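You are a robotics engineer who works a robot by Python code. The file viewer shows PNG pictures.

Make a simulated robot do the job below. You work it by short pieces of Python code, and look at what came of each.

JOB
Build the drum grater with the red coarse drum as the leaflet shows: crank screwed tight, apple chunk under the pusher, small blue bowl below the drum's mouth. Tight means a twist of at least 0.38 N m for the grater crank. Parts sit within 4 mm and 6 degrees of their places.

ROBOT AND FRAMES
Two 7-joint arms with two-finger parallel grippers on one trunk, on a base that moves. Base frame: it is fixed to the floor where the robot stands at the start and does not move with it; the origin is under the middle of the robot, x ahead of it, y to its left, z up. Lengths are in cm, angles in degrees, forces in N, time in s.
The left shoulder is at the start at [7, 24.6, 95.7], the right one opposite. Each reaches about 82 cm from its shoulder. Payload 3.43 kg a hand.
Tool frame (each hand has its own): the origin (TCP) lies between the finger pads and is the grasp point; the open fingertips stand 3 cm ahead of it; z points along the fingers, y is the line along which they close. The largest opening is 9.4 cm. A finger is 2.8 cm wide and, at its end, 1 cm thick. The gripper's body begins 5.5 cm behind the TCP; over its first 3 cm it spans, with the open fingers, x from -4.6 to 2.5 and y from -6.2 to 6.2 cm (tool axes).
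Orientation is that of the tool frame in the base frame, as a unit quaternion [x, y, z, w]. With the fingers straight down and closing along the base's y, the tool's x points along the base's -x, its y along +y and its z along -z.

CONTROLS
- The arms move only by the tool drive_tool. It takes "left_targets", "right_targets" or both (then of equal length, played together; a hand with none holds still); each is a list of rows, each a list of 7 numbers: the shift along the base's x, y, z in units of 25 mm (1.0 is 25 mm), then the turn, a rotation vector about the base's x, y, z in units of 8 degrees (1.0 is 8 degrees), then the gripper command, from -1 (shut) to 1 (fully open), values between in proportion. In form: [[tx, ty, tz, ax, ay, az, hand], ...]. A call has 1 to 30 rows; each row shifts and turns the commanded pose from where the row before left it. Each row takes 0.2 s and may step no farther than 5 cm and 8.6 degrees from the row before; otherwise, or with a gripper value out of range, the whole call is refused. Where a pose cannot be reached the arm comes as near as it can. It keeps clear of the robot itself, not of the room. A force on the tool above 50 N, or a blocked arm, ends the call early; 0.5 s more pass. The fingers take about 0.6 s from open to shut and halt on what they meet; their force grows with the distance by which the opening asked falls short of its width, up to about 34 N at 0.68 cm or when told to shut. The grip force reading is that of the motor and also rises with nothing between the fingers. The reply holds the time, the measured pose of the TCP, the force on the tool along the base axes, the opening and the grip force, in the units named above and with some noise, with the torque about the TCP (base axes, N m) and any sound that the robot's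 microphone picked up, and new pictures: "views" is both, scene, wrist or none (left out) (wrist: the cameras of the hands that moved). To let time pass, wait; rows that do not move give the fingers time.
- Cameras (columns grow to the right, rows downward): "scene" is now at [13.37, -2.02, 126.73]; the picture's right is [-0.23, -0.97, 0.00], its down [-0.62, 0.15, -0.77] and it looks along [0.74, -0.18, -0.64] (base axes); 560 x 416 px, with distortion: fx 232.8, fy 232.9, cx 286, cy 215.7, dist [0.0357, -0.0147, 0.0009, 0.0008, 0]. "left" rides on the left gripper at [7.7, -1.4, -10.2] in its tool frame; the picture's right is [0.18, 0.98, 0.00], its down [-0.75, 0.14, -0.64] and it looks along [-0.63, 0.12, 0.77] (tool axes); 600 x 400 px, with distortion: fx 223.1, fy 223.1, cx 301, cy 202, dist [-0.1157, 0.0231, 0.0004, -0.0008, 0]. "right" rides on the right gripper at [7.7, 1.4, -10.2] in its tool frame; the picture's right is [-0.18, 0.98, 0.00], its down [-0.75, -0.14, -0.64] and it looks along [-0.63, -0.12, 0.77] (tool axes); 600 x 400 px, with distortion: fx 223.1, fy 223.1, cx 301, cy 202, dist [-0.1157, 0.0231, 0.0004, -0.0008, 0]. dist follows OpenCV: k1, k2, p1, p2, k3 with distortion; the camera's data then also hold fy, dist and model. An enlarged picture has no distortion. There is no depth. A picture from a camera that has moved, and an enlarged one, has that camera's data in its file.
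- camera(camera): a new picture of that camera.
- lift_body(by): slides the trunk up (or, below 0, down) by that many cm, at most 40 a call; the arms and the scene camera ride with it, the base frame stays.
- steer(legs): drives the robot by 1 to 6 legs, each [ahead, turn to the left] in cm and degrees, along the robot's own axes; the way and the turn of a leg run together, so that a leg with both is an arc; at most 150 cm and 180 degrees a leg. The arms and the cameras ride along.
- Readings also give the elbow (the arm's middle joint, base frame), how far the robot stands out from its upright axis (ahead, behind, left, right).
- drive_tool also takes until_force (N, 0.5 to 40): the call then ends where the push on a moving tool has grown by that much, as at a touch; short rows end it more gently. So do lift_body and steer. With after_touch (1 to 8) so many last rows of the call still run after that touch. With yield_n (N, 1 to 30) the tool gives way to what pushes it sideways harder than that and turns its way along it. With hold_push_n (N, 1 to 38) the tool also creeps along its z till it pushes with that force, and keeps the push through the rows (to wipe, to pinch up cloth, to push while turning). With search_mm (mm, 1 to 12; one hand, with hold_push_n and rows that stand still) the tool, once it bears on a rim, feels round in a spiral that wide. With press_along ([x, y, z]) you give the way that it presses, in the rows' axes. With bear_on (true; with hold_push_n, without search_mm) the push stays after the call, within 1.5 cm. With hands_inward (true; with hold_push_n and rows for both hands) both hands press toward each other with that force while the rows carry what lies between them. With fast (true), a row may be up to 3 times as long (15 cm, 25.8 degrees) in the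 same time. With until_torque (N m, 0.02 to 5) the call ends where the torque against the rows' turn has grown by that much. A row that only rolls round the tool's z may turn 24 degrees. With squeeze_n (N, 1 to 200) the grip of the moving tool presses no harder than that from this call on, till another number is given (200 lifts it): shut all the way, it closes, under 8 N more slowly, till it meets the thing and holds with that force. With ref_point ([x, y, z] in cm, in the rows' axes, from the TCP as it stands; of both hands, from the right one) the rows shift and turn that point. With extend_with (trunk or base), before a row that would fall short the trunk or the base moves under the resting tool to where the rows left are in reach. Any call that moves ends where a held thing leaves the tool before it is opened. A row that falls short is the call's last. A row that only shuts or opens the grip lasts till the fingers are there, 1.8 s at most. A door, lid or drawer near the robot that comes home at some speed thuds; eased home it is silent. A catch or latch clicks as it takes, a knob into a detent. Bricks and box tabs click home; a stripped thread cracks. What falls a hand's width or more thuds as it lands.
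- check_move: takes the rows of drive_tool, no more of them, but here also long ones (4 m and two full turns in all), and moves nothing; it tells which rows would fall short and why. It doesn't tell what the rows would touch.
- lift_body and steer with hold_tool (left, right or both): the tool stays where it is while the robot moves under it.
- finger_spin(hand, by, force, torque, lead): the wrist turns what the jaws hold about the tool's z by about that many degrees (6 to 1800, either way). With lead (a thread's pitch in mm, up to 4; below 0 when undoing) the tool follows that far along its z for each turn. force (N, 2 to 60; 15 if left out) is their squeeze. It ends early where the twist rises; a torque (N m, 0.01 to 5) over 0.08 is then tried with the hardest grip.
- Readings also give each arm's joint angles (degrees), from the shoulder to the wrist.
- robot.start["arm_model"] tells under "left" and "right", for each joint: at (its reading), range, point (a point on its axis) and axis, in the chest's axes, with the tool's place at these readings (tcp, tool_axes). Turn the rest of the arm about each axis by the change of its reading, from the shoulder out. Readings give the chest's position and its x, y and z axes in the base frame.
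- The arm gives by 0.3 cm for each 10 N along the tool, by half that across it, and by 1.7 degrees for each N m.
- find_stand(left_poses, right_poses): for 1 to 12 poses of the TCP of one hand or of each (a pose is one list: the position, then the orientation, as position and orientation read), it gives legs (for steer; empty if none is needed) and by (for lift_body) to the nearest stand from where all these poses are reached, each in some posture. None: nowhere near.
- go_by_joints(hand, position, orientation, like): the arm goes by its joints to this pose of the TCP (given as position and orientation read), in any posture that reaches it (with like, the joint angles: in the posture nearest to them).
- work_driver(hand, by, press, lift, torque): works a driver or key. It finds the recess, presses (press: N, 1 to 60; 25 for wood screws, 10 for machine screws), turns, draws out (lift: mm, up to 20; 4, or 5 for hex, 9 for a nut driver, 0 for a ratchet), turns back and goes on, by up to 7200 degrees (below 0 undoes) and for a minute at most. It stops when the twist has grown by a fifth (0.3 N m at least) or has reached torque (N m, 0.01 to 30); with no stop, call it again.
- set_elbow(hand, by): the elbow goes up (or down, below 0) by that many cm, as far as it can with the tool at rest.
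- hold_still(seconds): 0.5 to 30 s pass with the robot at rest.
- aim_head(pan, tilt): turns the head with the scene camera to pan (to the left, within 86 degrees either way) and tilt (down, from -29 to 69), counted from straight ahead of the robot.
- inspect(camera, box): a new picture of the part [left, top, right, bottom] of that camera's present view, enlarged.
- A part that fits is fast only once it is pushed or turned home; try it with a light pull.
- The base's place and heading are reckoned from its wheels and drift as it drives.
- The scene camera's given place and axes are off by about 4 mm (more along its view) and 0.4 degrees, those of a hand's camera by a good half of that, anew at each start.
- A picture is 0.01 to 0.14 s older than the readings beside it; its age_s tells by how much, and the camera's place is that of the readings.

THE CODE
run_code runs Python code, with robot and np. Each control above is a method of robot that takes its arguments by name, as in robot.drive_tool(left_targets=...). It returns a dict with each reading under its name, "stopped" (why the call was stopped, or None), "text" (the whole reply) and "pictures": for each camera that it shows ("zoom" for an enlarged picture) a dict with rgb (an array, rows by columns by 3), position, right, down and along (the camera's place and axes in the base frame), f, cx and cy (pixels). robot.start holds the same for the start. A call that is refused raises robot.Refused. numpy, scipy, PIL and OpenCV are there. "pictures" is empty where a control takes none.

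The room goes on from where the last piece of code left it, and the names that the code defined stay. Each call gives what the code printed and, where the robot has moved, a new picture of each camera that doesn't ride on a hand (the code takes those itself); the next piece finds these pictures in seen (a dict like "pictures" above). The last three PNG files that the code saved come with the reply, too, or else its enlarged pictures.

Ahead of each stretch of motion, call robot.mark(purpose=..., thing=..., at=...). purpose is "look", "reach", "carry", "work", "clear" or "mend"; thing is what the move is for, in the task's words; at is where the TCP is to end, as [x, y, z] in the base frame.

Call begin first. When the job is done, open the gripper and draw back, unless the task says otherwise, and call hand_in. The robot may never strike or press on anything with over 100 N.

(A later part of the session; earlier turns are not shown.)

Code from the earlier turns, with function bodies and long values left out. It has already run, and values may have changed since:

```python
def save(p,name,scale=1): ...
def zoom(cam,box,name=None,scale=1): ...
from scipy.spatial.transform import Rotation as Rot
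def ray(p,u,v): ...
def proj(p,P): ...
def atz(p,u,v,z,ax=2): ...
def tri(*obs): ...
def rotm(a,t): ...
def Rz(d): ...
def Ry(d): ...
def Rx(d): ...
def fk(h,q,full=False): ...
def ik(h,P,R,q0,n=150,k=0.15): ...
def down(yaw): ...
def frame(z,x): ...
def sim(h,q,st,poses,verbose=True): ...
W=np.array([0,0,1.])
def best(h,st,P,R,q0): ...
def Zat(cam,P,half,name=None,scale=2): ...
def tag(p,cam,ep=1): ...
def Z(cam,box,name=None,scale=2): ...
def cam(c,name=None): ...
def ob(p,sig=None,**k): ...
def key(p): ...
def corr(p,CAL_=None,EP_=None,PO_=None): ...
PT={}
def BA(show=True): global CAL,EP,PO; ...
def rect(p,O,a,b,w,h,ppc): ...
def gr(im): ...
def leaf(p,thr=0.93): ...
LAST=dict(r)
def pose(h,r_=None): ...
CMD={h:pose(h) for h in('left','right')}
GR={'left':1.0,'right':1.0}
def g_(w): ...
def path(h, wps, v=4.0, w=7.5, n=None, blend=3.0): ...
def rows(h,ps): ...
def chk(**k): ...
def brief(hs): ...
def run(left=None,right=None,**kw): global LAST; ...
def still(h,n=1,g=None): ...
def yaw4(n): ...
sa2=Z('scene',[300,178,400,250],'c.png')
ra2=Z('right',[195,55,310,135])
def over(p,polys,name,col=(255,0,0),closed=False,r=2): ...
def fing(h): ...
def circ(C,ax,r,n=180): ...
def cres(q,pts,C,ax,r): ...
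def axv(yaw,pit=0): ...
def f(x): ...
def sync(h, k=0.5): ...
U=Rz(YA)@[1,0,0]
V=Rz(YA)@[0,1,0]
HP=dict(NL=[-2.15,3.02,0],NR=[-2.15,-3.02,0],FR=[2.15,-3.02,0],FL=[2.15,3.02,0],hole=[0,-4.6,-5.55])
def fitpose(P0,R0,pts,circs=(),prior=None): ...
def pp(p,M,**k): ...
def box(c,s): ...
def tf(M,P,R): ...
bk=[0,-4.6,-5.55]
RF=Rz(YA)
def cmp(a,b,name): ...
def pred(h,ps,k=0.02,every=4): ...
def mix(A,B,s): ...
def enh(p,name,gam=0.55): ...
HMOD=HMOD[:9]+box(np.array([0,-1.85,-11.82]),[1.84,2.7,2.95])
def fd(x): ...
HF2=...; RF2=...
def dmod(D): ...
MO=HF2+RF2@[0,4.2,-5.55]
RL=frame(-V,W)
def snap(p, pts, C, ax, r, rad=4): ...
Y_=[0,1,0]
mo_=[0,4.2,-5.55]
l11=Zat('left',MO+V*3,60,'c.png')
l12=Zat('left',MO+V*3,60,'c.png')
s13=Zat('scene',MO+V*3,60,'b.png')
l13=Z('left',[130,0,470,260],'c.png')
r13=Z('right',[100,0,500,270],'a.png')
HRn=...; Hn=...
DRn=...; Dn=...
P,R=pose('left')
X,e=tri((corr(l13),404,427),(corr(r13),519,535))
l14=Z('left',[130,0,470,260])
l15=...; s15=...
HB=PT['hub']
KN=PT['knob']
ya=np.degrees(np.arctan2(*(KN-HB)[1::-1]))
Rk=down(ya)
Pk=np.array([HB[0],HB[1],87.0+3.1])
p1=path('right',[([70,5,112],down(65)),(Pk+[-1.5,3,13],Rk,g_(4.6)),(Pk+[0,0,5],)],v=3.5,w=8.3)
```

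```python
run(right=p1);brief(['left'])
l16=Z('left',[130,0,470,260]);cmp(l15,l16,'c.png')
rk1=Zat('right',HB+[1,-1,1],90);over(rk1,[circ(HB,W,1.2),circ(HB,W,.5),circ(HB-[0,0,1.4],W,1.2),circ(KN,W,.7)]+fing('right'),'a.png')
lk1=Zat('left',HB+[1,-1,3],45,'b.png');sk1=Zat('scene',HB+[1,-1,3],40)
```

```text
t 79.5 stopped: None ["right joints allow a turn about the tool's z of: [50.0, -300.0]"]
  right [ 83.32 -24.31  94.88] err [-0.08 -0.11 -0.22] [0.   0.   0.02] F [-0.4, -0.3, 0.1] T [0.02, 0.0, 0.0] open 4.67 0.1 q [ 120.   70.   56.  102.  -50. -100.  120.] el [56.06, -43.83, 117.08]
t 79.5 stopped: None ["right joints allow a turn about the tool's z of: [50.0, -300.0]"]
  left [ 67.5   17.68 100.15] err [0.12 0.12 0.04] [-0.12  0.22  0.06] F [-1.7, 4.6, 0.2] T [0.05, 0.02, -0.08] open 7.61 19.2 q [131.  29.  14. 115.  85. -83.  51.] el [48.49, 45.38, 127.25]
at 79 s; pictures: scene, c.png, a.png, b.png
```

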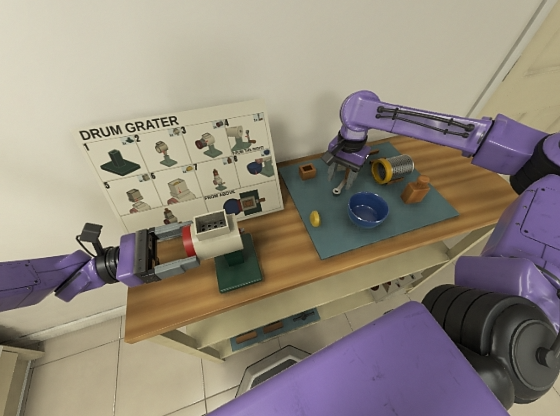

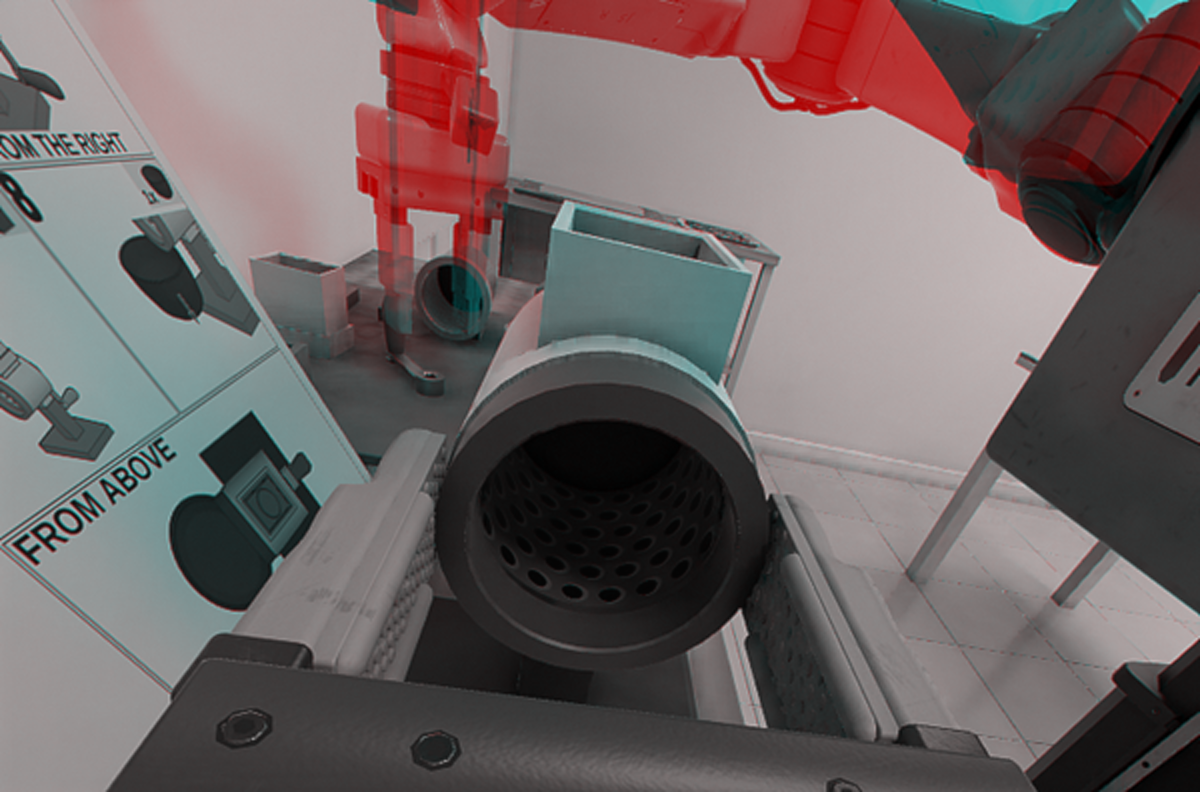

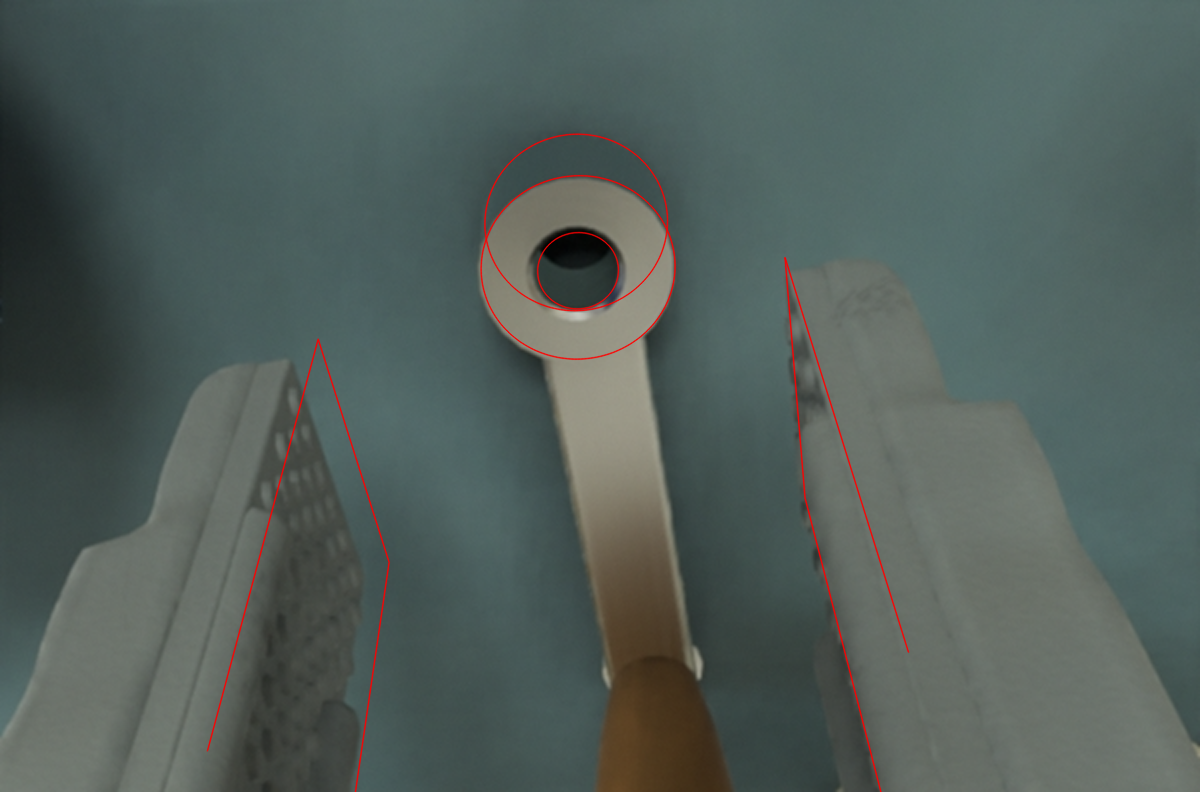

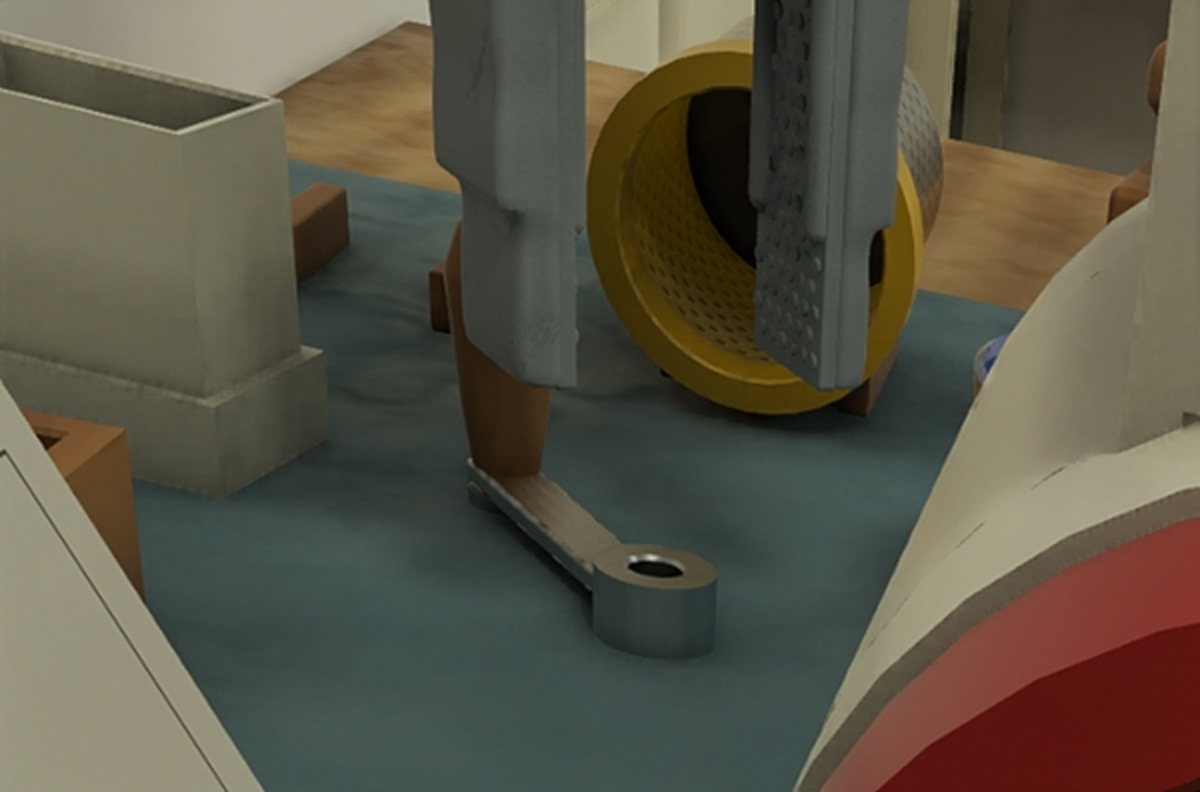

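```python
ob(rk1,sig=.002,hub=(577,271));ob(lk1,hub=(656,566),kNL=(179,136),kNR=(282,101));ob(l16,lfBR=(361,487)) if False else None
print(leaf(l16,.9));BA(False);HB=PT['hub'];print(HB)
e=atz(corr(rk1),651,660,88.0);ya=np.degrees(np.arctan2(*(e-HB)[1::-1]));print(ya,np.linalg.norm(e-HB));Rk=down(ya)
Pk=np.array([HB[0],HB[1],89.98])-Rk[:,0]*0.25
sync('right',0.7)
r=run(right=path('right',[(Pk,Rk,g_(4.0))],v=0.5),until_force=3)
lk2=Zat('left',HB+[1,-1,2],35,'b.png');rk2=Z('right',[200,90,400,230],'a.png')
```

```text
6
rms 0.5644855092280991 {'scene': array([-0.65, -0.22, -0.71, -0.26,  0.07, -0.06]), 'left': array([ 0.02,  0.26,  0.15, -0.33,  0.15, -0.01]), 'right': array([-0.12, -0.07,  0.56,  0.26, -0.04,  0.04])} [-0.01 -0.09  0.08] sd [0.07 0.08 0.07 0.07 0.07 0.06 0.04 0.04 0.05 0.05 0.04 0.06 0.03 0.04 0.03 0.05 0.05 0.04]
outlier scene cNR 3.8
[ 83.38 -24.19  88.33]
-48.46836484343751 6.658483278228907
t 82.4 stopped: None ["right joints allow a turn about the tool's z of: [60.0, -290.0]"]
  right [ 83.6  -24.48  90.12] err [ 0.05 -0.1   0.14] [-0.1   0.05 -0.2 ] F [-0.3, 0.6, 0.0] T [-0.02, -0.02, 0.02] open 4.13 0.0 q [114.  69.  56. 101. -56. -92. 116.] el [56.87, -43.26, 115.9]
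at 82 s; pictures: scene, b.png, a.png
```

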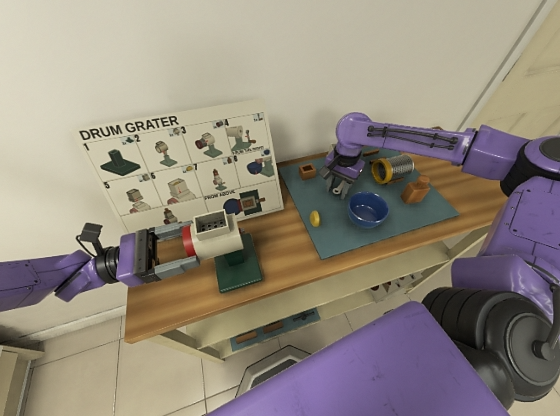

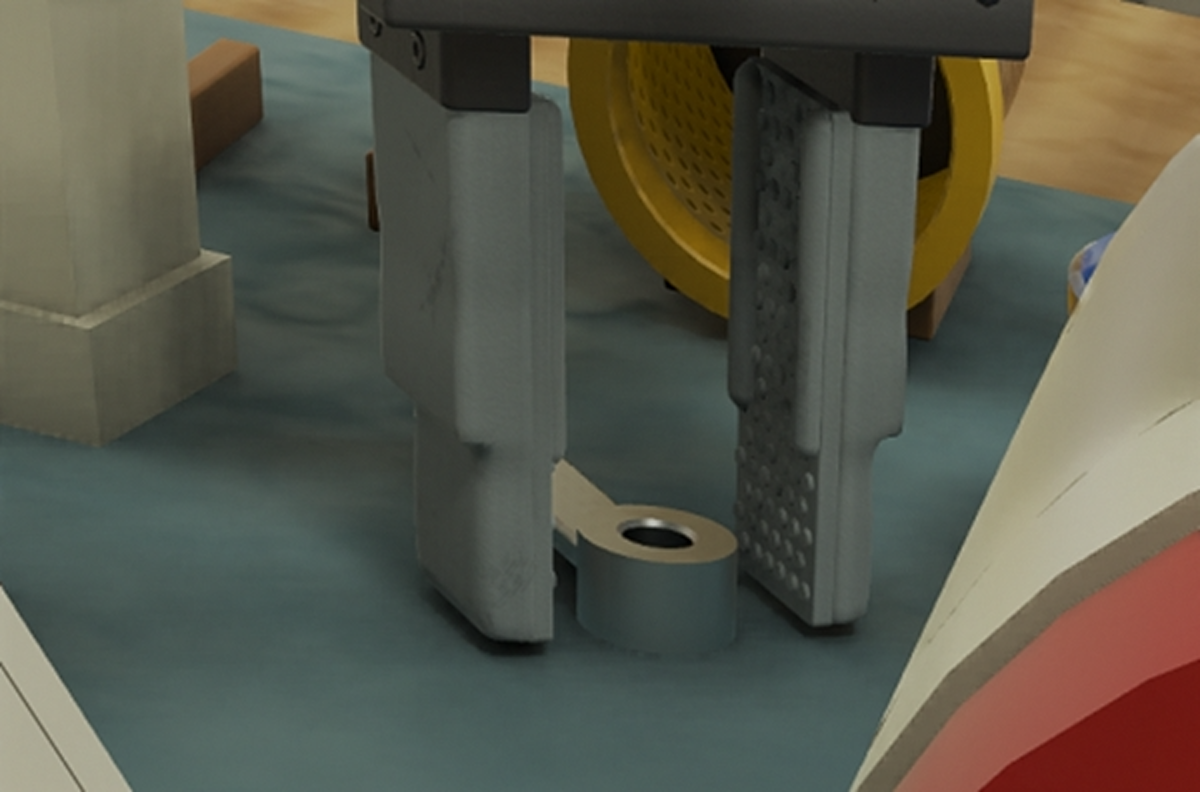

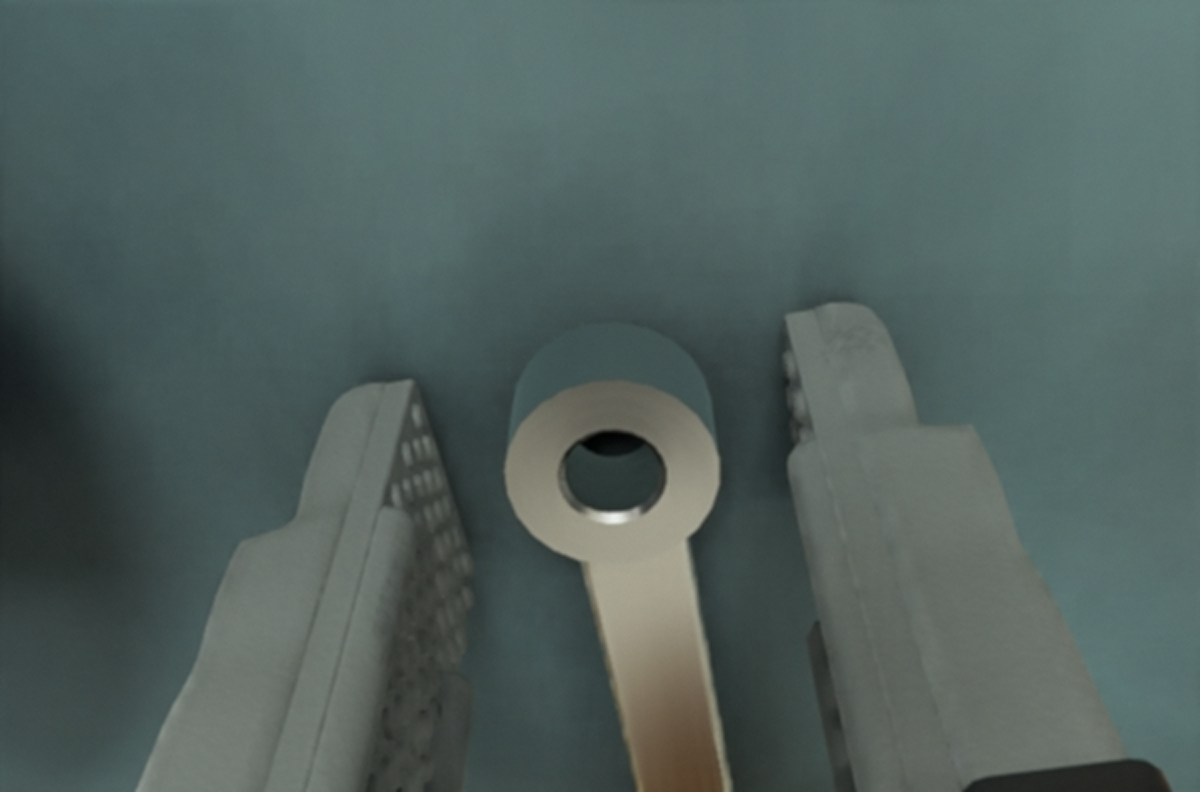

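```python
P0=CMD['right'][0]-[0,0,0.1]
run(right=[(P0,Rk,GR['right']),(P0,Rk,-1)],squeeze_n=24)
rk3=Z('right',[200,90,400,230]);GK=pose('right')
robot.mark(purpose='carry',thing='grater crank',at=[float(x) for x in MO-V*12.6])
run(right=path('right',[(P0+[0,0,2.5],)],v=0.7))
rk4=Z('right',[200,90,400,230]);cmp(rk3,rk4,'a.png');lk4=Zat('left',HB+[1,-1,3],35,'b.png');sk4=Zat('scene',HB+[1,-1,3],35,'c.png')
```

```text
t 84.2 stopped: None ["right joints allow a turn about the tool's z of: [60.0, -290.0]"]
  right [ 83.67 -24.48  89.96] err [ 0.12 -0.1   0.08] [-0.26 -0.01 -0.2 ] F [0.0, 0.3, -0.4] T [0.03, -0.01, 0.02] open 2.31 20.0 q [114.  69.  56. 101. -56. -92. 116.] el [56.87, -43.26, 115.9]
t 85.8 stopped: None ["right joints allow a turn about the tool's z of: [140.0, -290.0]"]
  right [ 83.67 -24.41  92.63] err [ 0.12 -0.03  0.25] [-0.1   0.05 -0.31] F [0.1, 0.2, -0.9] T [0.05, 0.05, -0.02] open 2.31 20.6 q [117.  69.  56. 101. -53. -96. 118.] el [56.52, -43.3, 116.66]
at 86 s; pictures: scene, a.png, b.png, c.png
```

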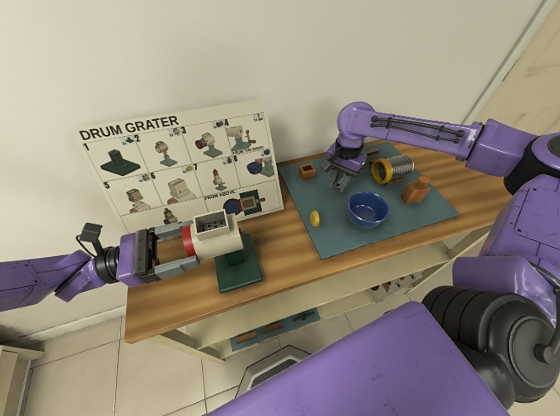

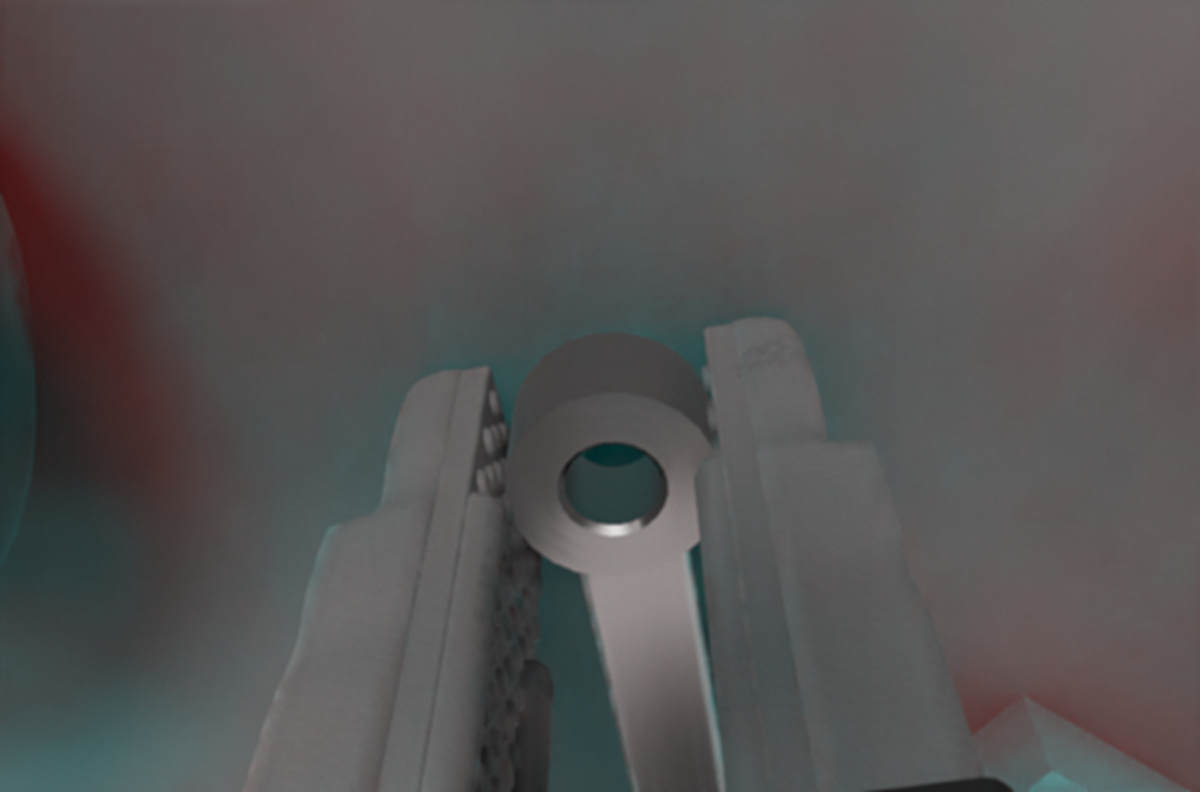

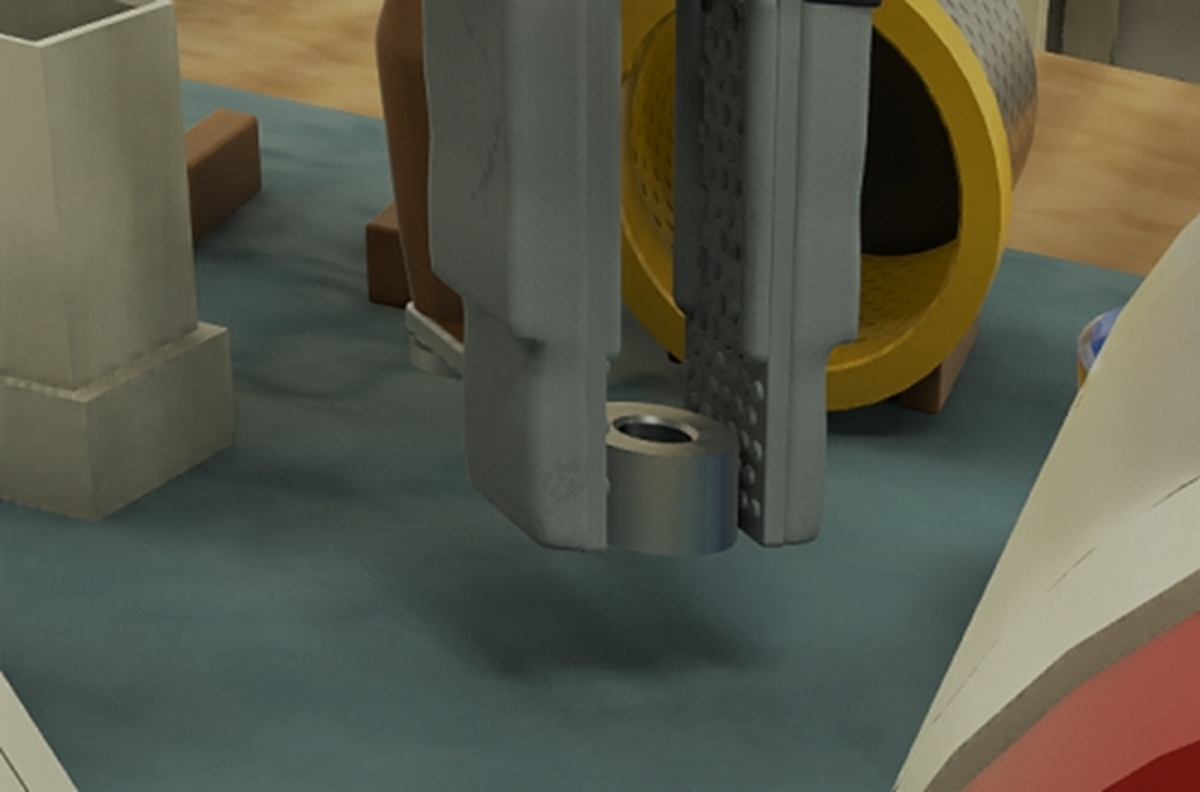

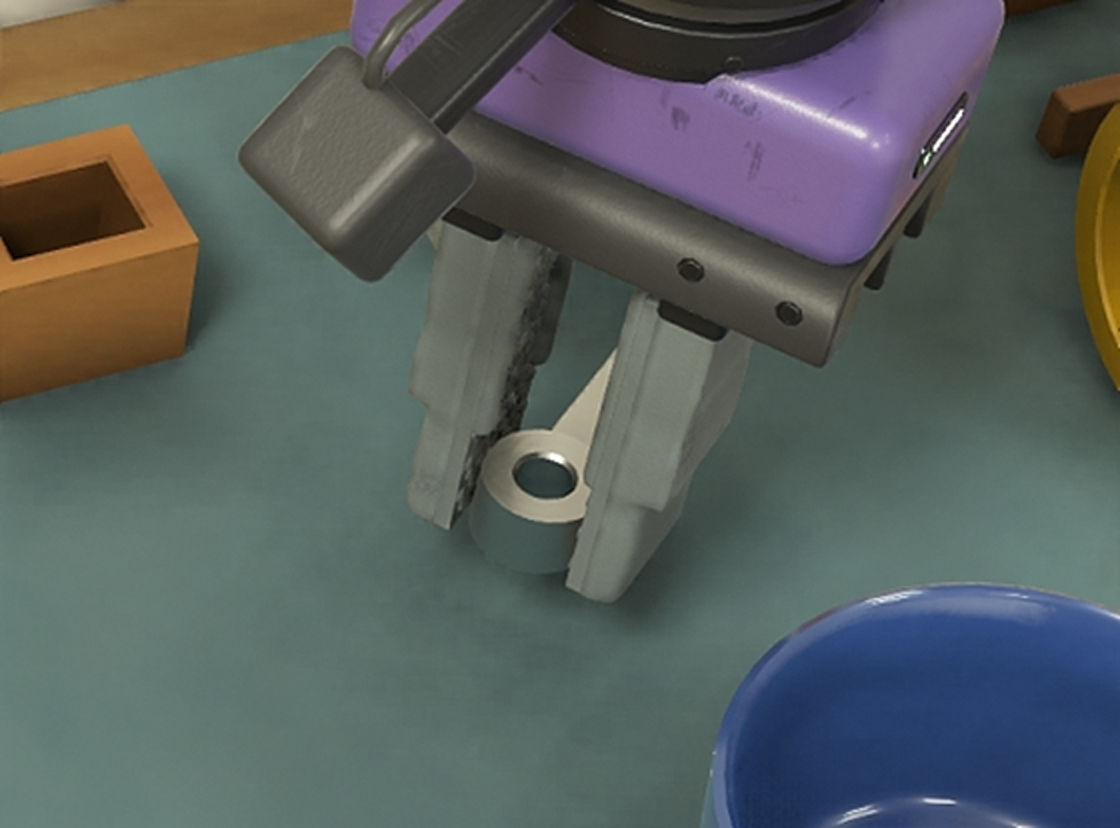

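```python
HBt=GK[1].T@(HB-GK[0]);print(HBt)
RC_=frame(V,W);Pc0=MO-V*15.3-W*0.38
sync('right',0.6)
p1=path('right',[([82.5,-22.5,98.5],mix(Rk,RC_,.1)),(Pc0+[2.5,-3,1.5],RC_),(Pc0,)],v=2.5,w=6.5,blend=2);print(len(p1));chk(right=p1+[(Pc0+V*3.3,RC_,-1)]);pred('right',p1,every=3)
print([np.round(P+R@[-7.3,0,0],1) for P,R,g in p1[::3]])
```

```text
[ 0.41 -0.02  1.63]
20
every row is in reach
2 [ 122.   70.   58.  101.  -42. -101.  120.] 0.0 elbow [ 55.76 -43.74 117.67]
5 [122.  73.  59. 102. -29. -97. 121.] 0.0 elbow [ 54.78 -44.49 117.06]
8 [119.  77.  60. 106. -20. -87. 118.] 0.0 elbow [ 53.48 -45.47 115.58]
11 [114.  81.  60. 112. -10. -73. 111.] 0.0 elbow [ 52.1  -46.29 114.07]
14 [107.  83.  60. 119.   4. -58.  96.] 0.0 elbow [ 51.35 -46.67 112.91]
17 [ 98.  81.  60. 126.  23. -47.  72.] 0.0 elbow [ 52.37 -46.2  112.12]
19 [ 96.  79.  59. 128.  25. -43.  66.] 0.0 elbow [ 53.23 -45.77 111.94]
[array([ 88.3, -29.7,  93.2]), array([ 86.6, -27.6,  97. ]), array([ 83.3, -23.1,  95.7]), array([ 79.8, -18. ,  94.5]), array([ 76.2, -12.3,  93.8]), array([72.7, -6.2, 93.8]), array([69.2, -1.1, 92.8])]
at 86 s; pictures: scene
```

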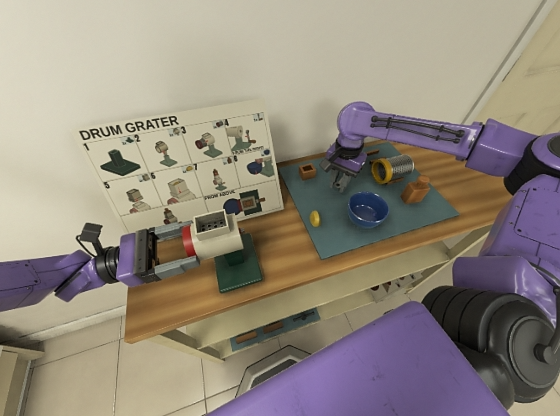

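```python
run(right=p1);brief(['left'])
rk5=Z('right',[200,90,400,230]);cmp(rk4,rk5,'c.png');rk5b=Z('right',[170,10,430,210],'a.png');sk5=Zat('scene',MO-V*10.5,28,'b.png');sk5b=Zat('scene',MO-V*5,60)
```

```text
t 90.2 stopped: None ["right joints allow a turn about the tool's z of: [130.0, -250.0]"]
  right [68.85 -0.52 99.68] err [ 0.12 -0.03 -0.1 ] [ 0.13 -0.34 -0.06] F [0.5, 0.6, -0.8] T [-0.04, -0.02, -0.03] open 2.31 20.2 q [ 97.  78.  58. 128.  26. -43.  66.] el [53.44, -45.86, 112.1]
t 90.2 stopped: None ["right joints allow a turn about the tool's z of: [130.0, -250.0]"]
  left [ 67.5   17.67 100.15] err [0.12 0.11 0.04] [-0.18  0.28  0.23] F [-1.8, 4.8, 0.8] T [0.0, -0.02, -0.07] open 7.61 20.2 q [131.  29.  14. 115.  85. -83.  51.] el [48.49, 45.38, 127.25]
at 90 s; pictures: scene, c.png, a.png, b.png
```

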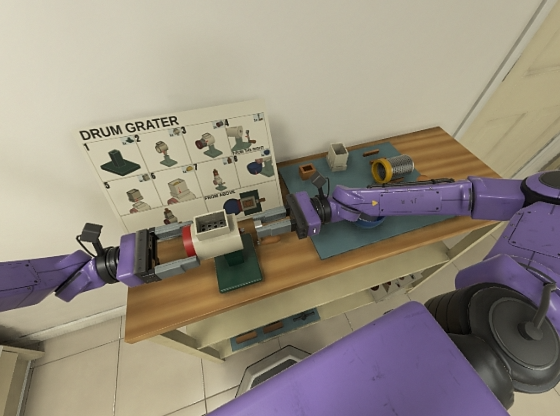

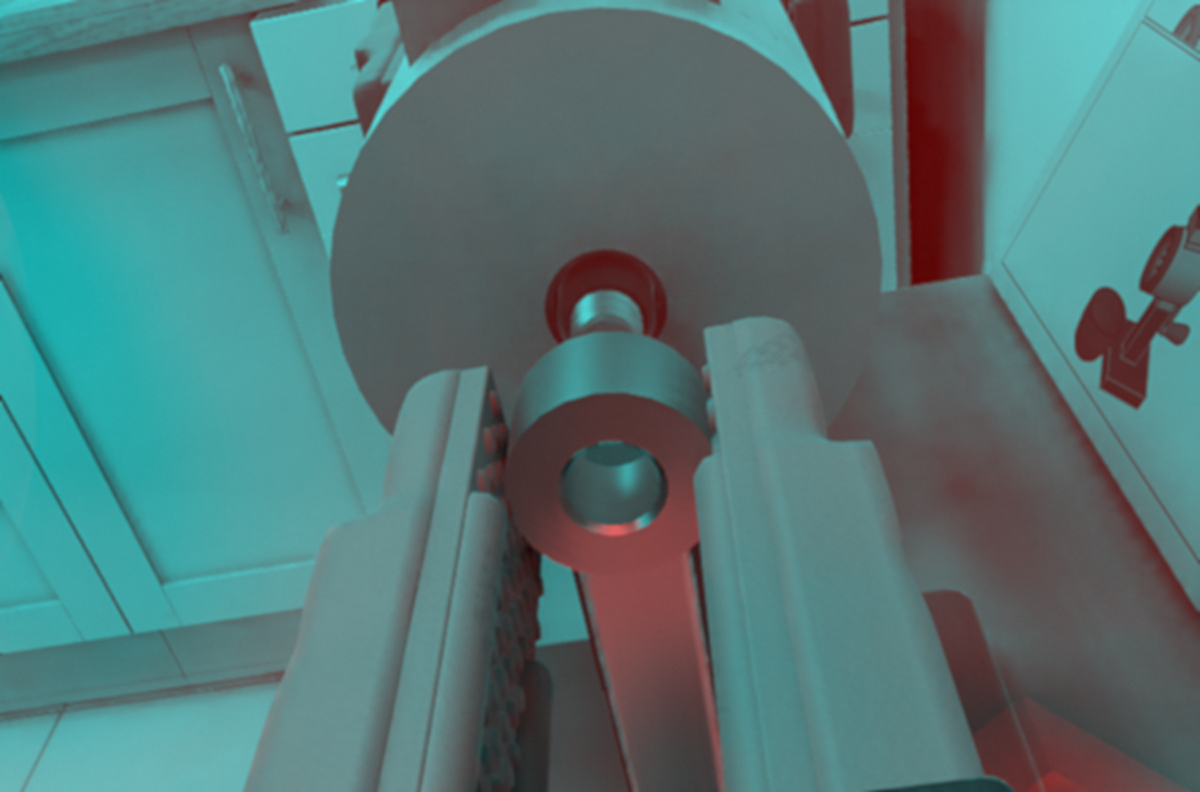

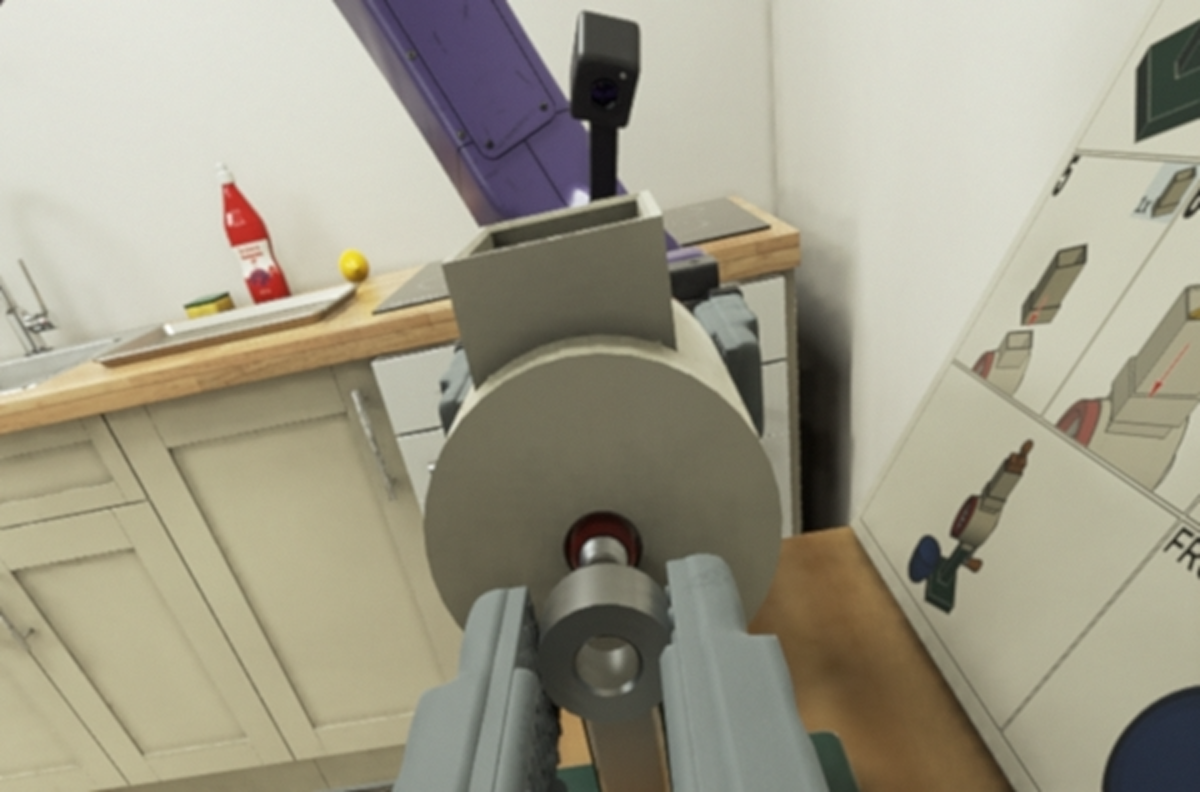

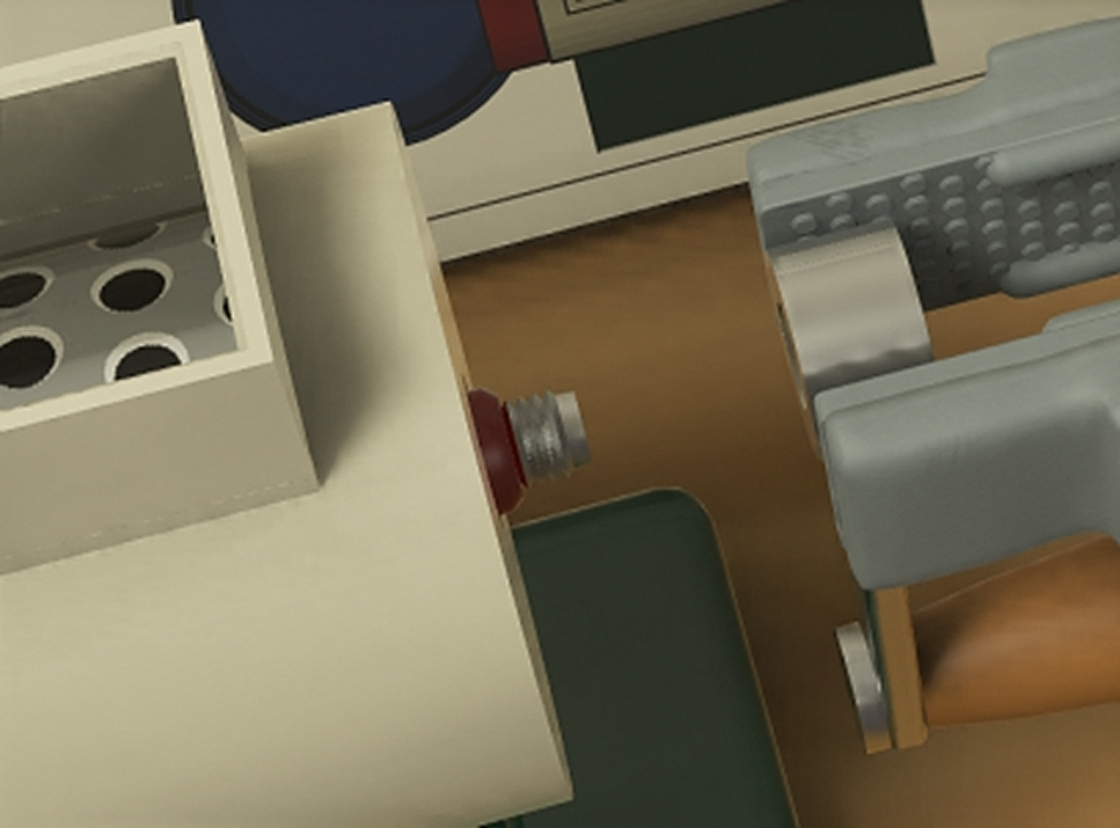

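```python
print(leaf(rk5b,.9));ob(rk5b,sig=.002,lfBL=(861,519));BA(False)
Hn,HRn=fitpose(HF2,RF2,pp(sk5,HP,NR=(272,364),FR=(198,19))+pp(rk5b,HP,NR=(442,264),FR=(662,215),FL=(649,191),NL=(482,227))+pp(l16,HP,FR=(565,200),NL=(751,275),FL=(554,224)),[(rk5,bk,Y_,3.93,[(330,275),(375,132),(470,46),(605,8),(745,46),(840,135),(882,265),(375,410)])])
print('housing',RF.T@(Hn-HF2),Rot.from_matrix(RF.T@HRn).as_rotvec(degrees=True),'hole',RF.T@(Hn+HRn@bk-MO),'mouth',RF.T@(Hn+HRn@mo_-MO))
Sn,_=fitpose(MO-V*9.8,RF,[(sk5,[0,0,0],np.array([582,428.])),(rk5,[0,0,0.39],np.array([607,316.])),(rk5,[0,.75,0.45],np.array([606,290.]))],prior=[1,1,1,.01,.01,.01])
Kn,KR=fitpose(MO-V*12.3,RF,[(sk5,[0,0,0],np.array([798,360.])),(rk5,[0,-1.4,0],np.array([613,489.]))],[(rk5,[0,-1.4,0],Y_,1.2,[(506,487),(540,420),(612,394),(685,420),(612,577),(540,552)]),(rk5,[0,0,0],Y_,1.2,[(530,372),(570,341),(612,333),(660,343),(698,378)]),(sk5,[0,-1.4,0],Y_,1.2,[(903,243),(920,295),(931,345)]),(sk5,[0,0,0],Y_,1.2,[(781,290),(797,350)])],prior=[1,1,1,.3,.3,.3])
print('stud',RF.T@(Sn-MO),'hub base',RF.T@(Kn-MO),'diff',RF.T@(Sn-Kn),Rot.from_matrix(RF.T@KR).as_rotvec(degrees=True))
P,R=pose('right');print('kin hub base',RF.T@(P+R@(HBt+[0,0,1.4])-MO))
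M=[circ(Sn,V,.39),circ(Sn+V*.78,V,.45),circ(Sn+V*.95,V,.72),circ(Kn,V,1.2),circ(Kn-V*1.4,V,1.2),circ(Kn,V,.5),np.array([Kn,Kn+V*3.5])]
over(sk5,M,'a.png',(0,255,0));over(rk5,M,'b.png',(0,255,0))
```

```text
0
rms 0.5627598793820849 {'scene': array([-0.65, -0.22, -0.71, -0.26,  0.08, -0.06]), 'left': array([ 0.01,  0.27,  0.15, -0.33,  0.15,  0.  ]), 'right': array([-0.13, -0.08,  0.57,  0.26, -0.05,  0.04])} [-0.01 -0.08  0.08] sd [0.07 0.08 0.07 0.07 0.06 0.06 0.04 0.04 0.05 0.05 0.04 0.05 0.03 0.04 0.03 0.05 0.05 0.04]
outlier scene cNR 3.8
fit rms 3.07 max 6.5
housing [-0.04 -0.06 -0.07] [ 1.19 -0.39 -0.2 ] hole [-0.   -8.78 -0.2 ] mouth [ 0.03  0.01 -0.01]
fit rms 0.26 max 0.5
fit rms 0.81 max 2.0
stud [ 0.07 -9.9  -0.24] hub base [  0.07 -12.34  -0.15] diff [ 0.    2.44 -0.09] [ 0.34 -0.   -0.07]
kin hub base [  0.09 -12.31  -0.06]
at 90 s; pictures: a.png, b.png
```

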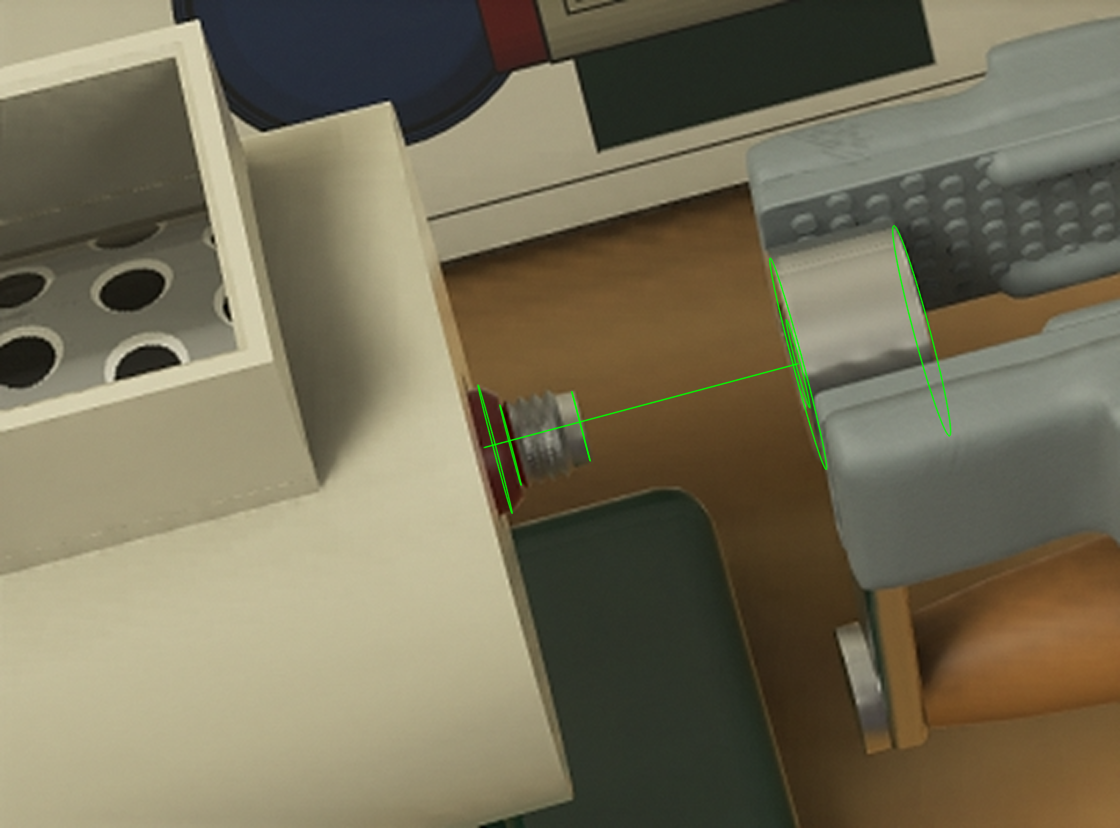

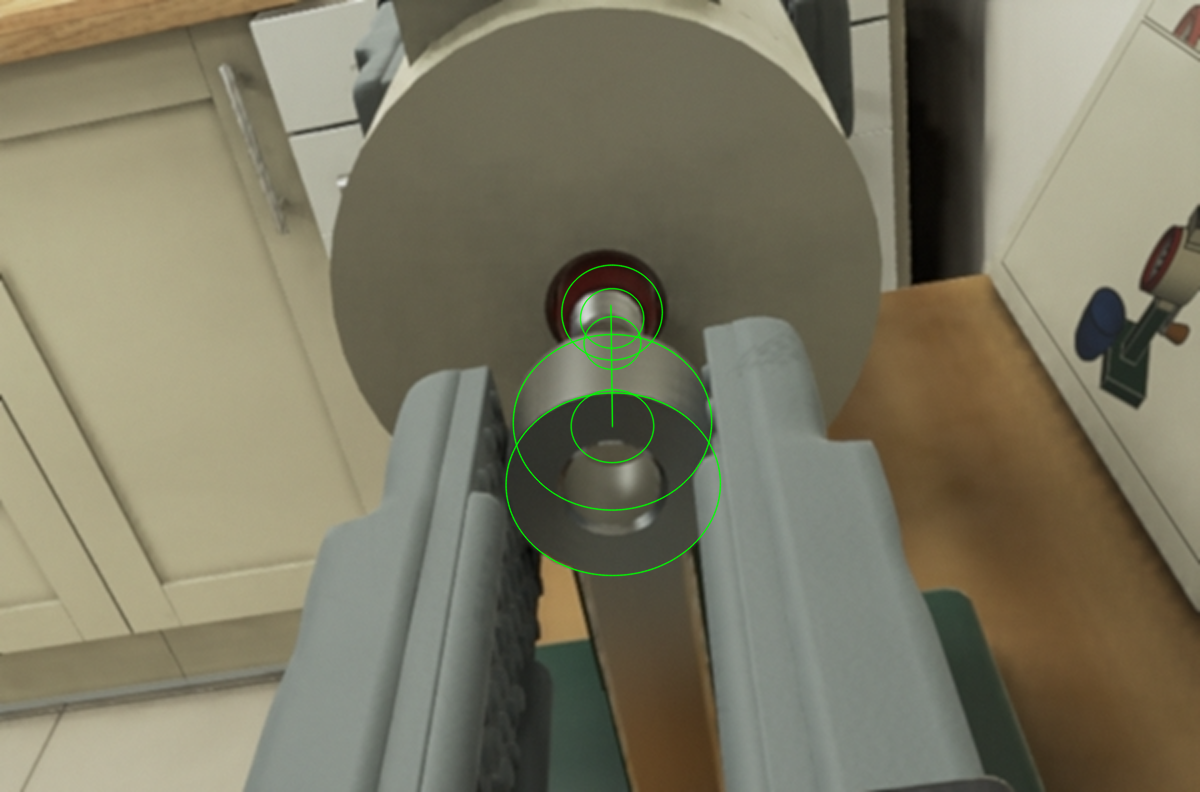

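```python
P0,R0_=CMD['right'];R1=rotm(U,np.radians(0.7))@R0_
P1=P0-U*0.06-W*0.1+V*2.25
run(right=path('right',[(P1,R1)],v=0.8))
sk6=Zat('scene',MO-V*10.5,28,'a.png');rk6=Z('right',[200,90,400,230])
print(RF.T@(pose('right')[0]-MO))
r=run(right=path('right',[(P1+V*0.75,)],v=0.12),until_force=3);brief(['left'])
print(RF.T@(pose('right')[0]-MO))
sk7=Zat('scene',MO-V*10.5,28,'b.png');rk7=Z('right',[200,90,400,230]);cmp(rk6,rk7,'c.png')
```

```text
t 91.5 stopped: None ["right joints allow a turn about the tool's z of: [130.0, -270.0]"]
  right [68.73  1.76 99.53] err [ 0.23  0.01 -0.15] [-0.3   0.02 -0.12] F [0.2, 0.4, -1.6] T [0.0, -0.01, 0.03] open 2.31 20.0 q [ 92.  75.  63. 128.  29. -39.  61.] el [55.27, -44.87, 111.42]
[  0.17 -13.06  -0.63]
t 92.8 stopped: stopped in row 4 (right hand): the force on the tool changed by as much as was asked; the commanded pose now lies on the row's line, as far along as the tool got ["right joints allow a turn about the tool's z of: [130.0, -270.0]", "stopped in row 4 (right hand): the force on the tool changed by as much as was asked; the commanded pose now lies on the row's line, as far along as the tool got"]
  right [68.55  1.72 99.54] err [ 0.1  -0.78 -0.14] [-0.12 -0.15 -0.06] F [0.4, 2.0, 0.3] T [0.03, -0.01, -0.01] open 2.31 19.7 q [ 92.  74.  63. 128.  29. -39.  61.] el [55.24, -44.75, 111.65]
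t 92.8 stopped: stopped in row 4 (right hand): the force on the tool changed by as much as was asked; the commanded pose now lies on the row's line, as far along as the tool got ["right joints allow a turn about the tool's z of: [130.0, -270.0]", "stopped in row 4 (right hand): the force on the tool changed by as much as was asked; the commanded pose now lies on the row's line, as far along as the tool got"]
  left [ 67.49  17.67 100.14] err [0.11 0.11 0.03] [-0.24  0.22  0.17] F [0.4, 2.8, 0.2] T [-0.03, -0.02, -0.03] open 7.61 19.2 q [131.  29.  14. 115.  85. -83.  51.] el [48.6, 45.26, 127.49]
[ -0.02 -13.08  -0.62]
at 93 s; pictures: scene, a.png, b.png, c.png
```

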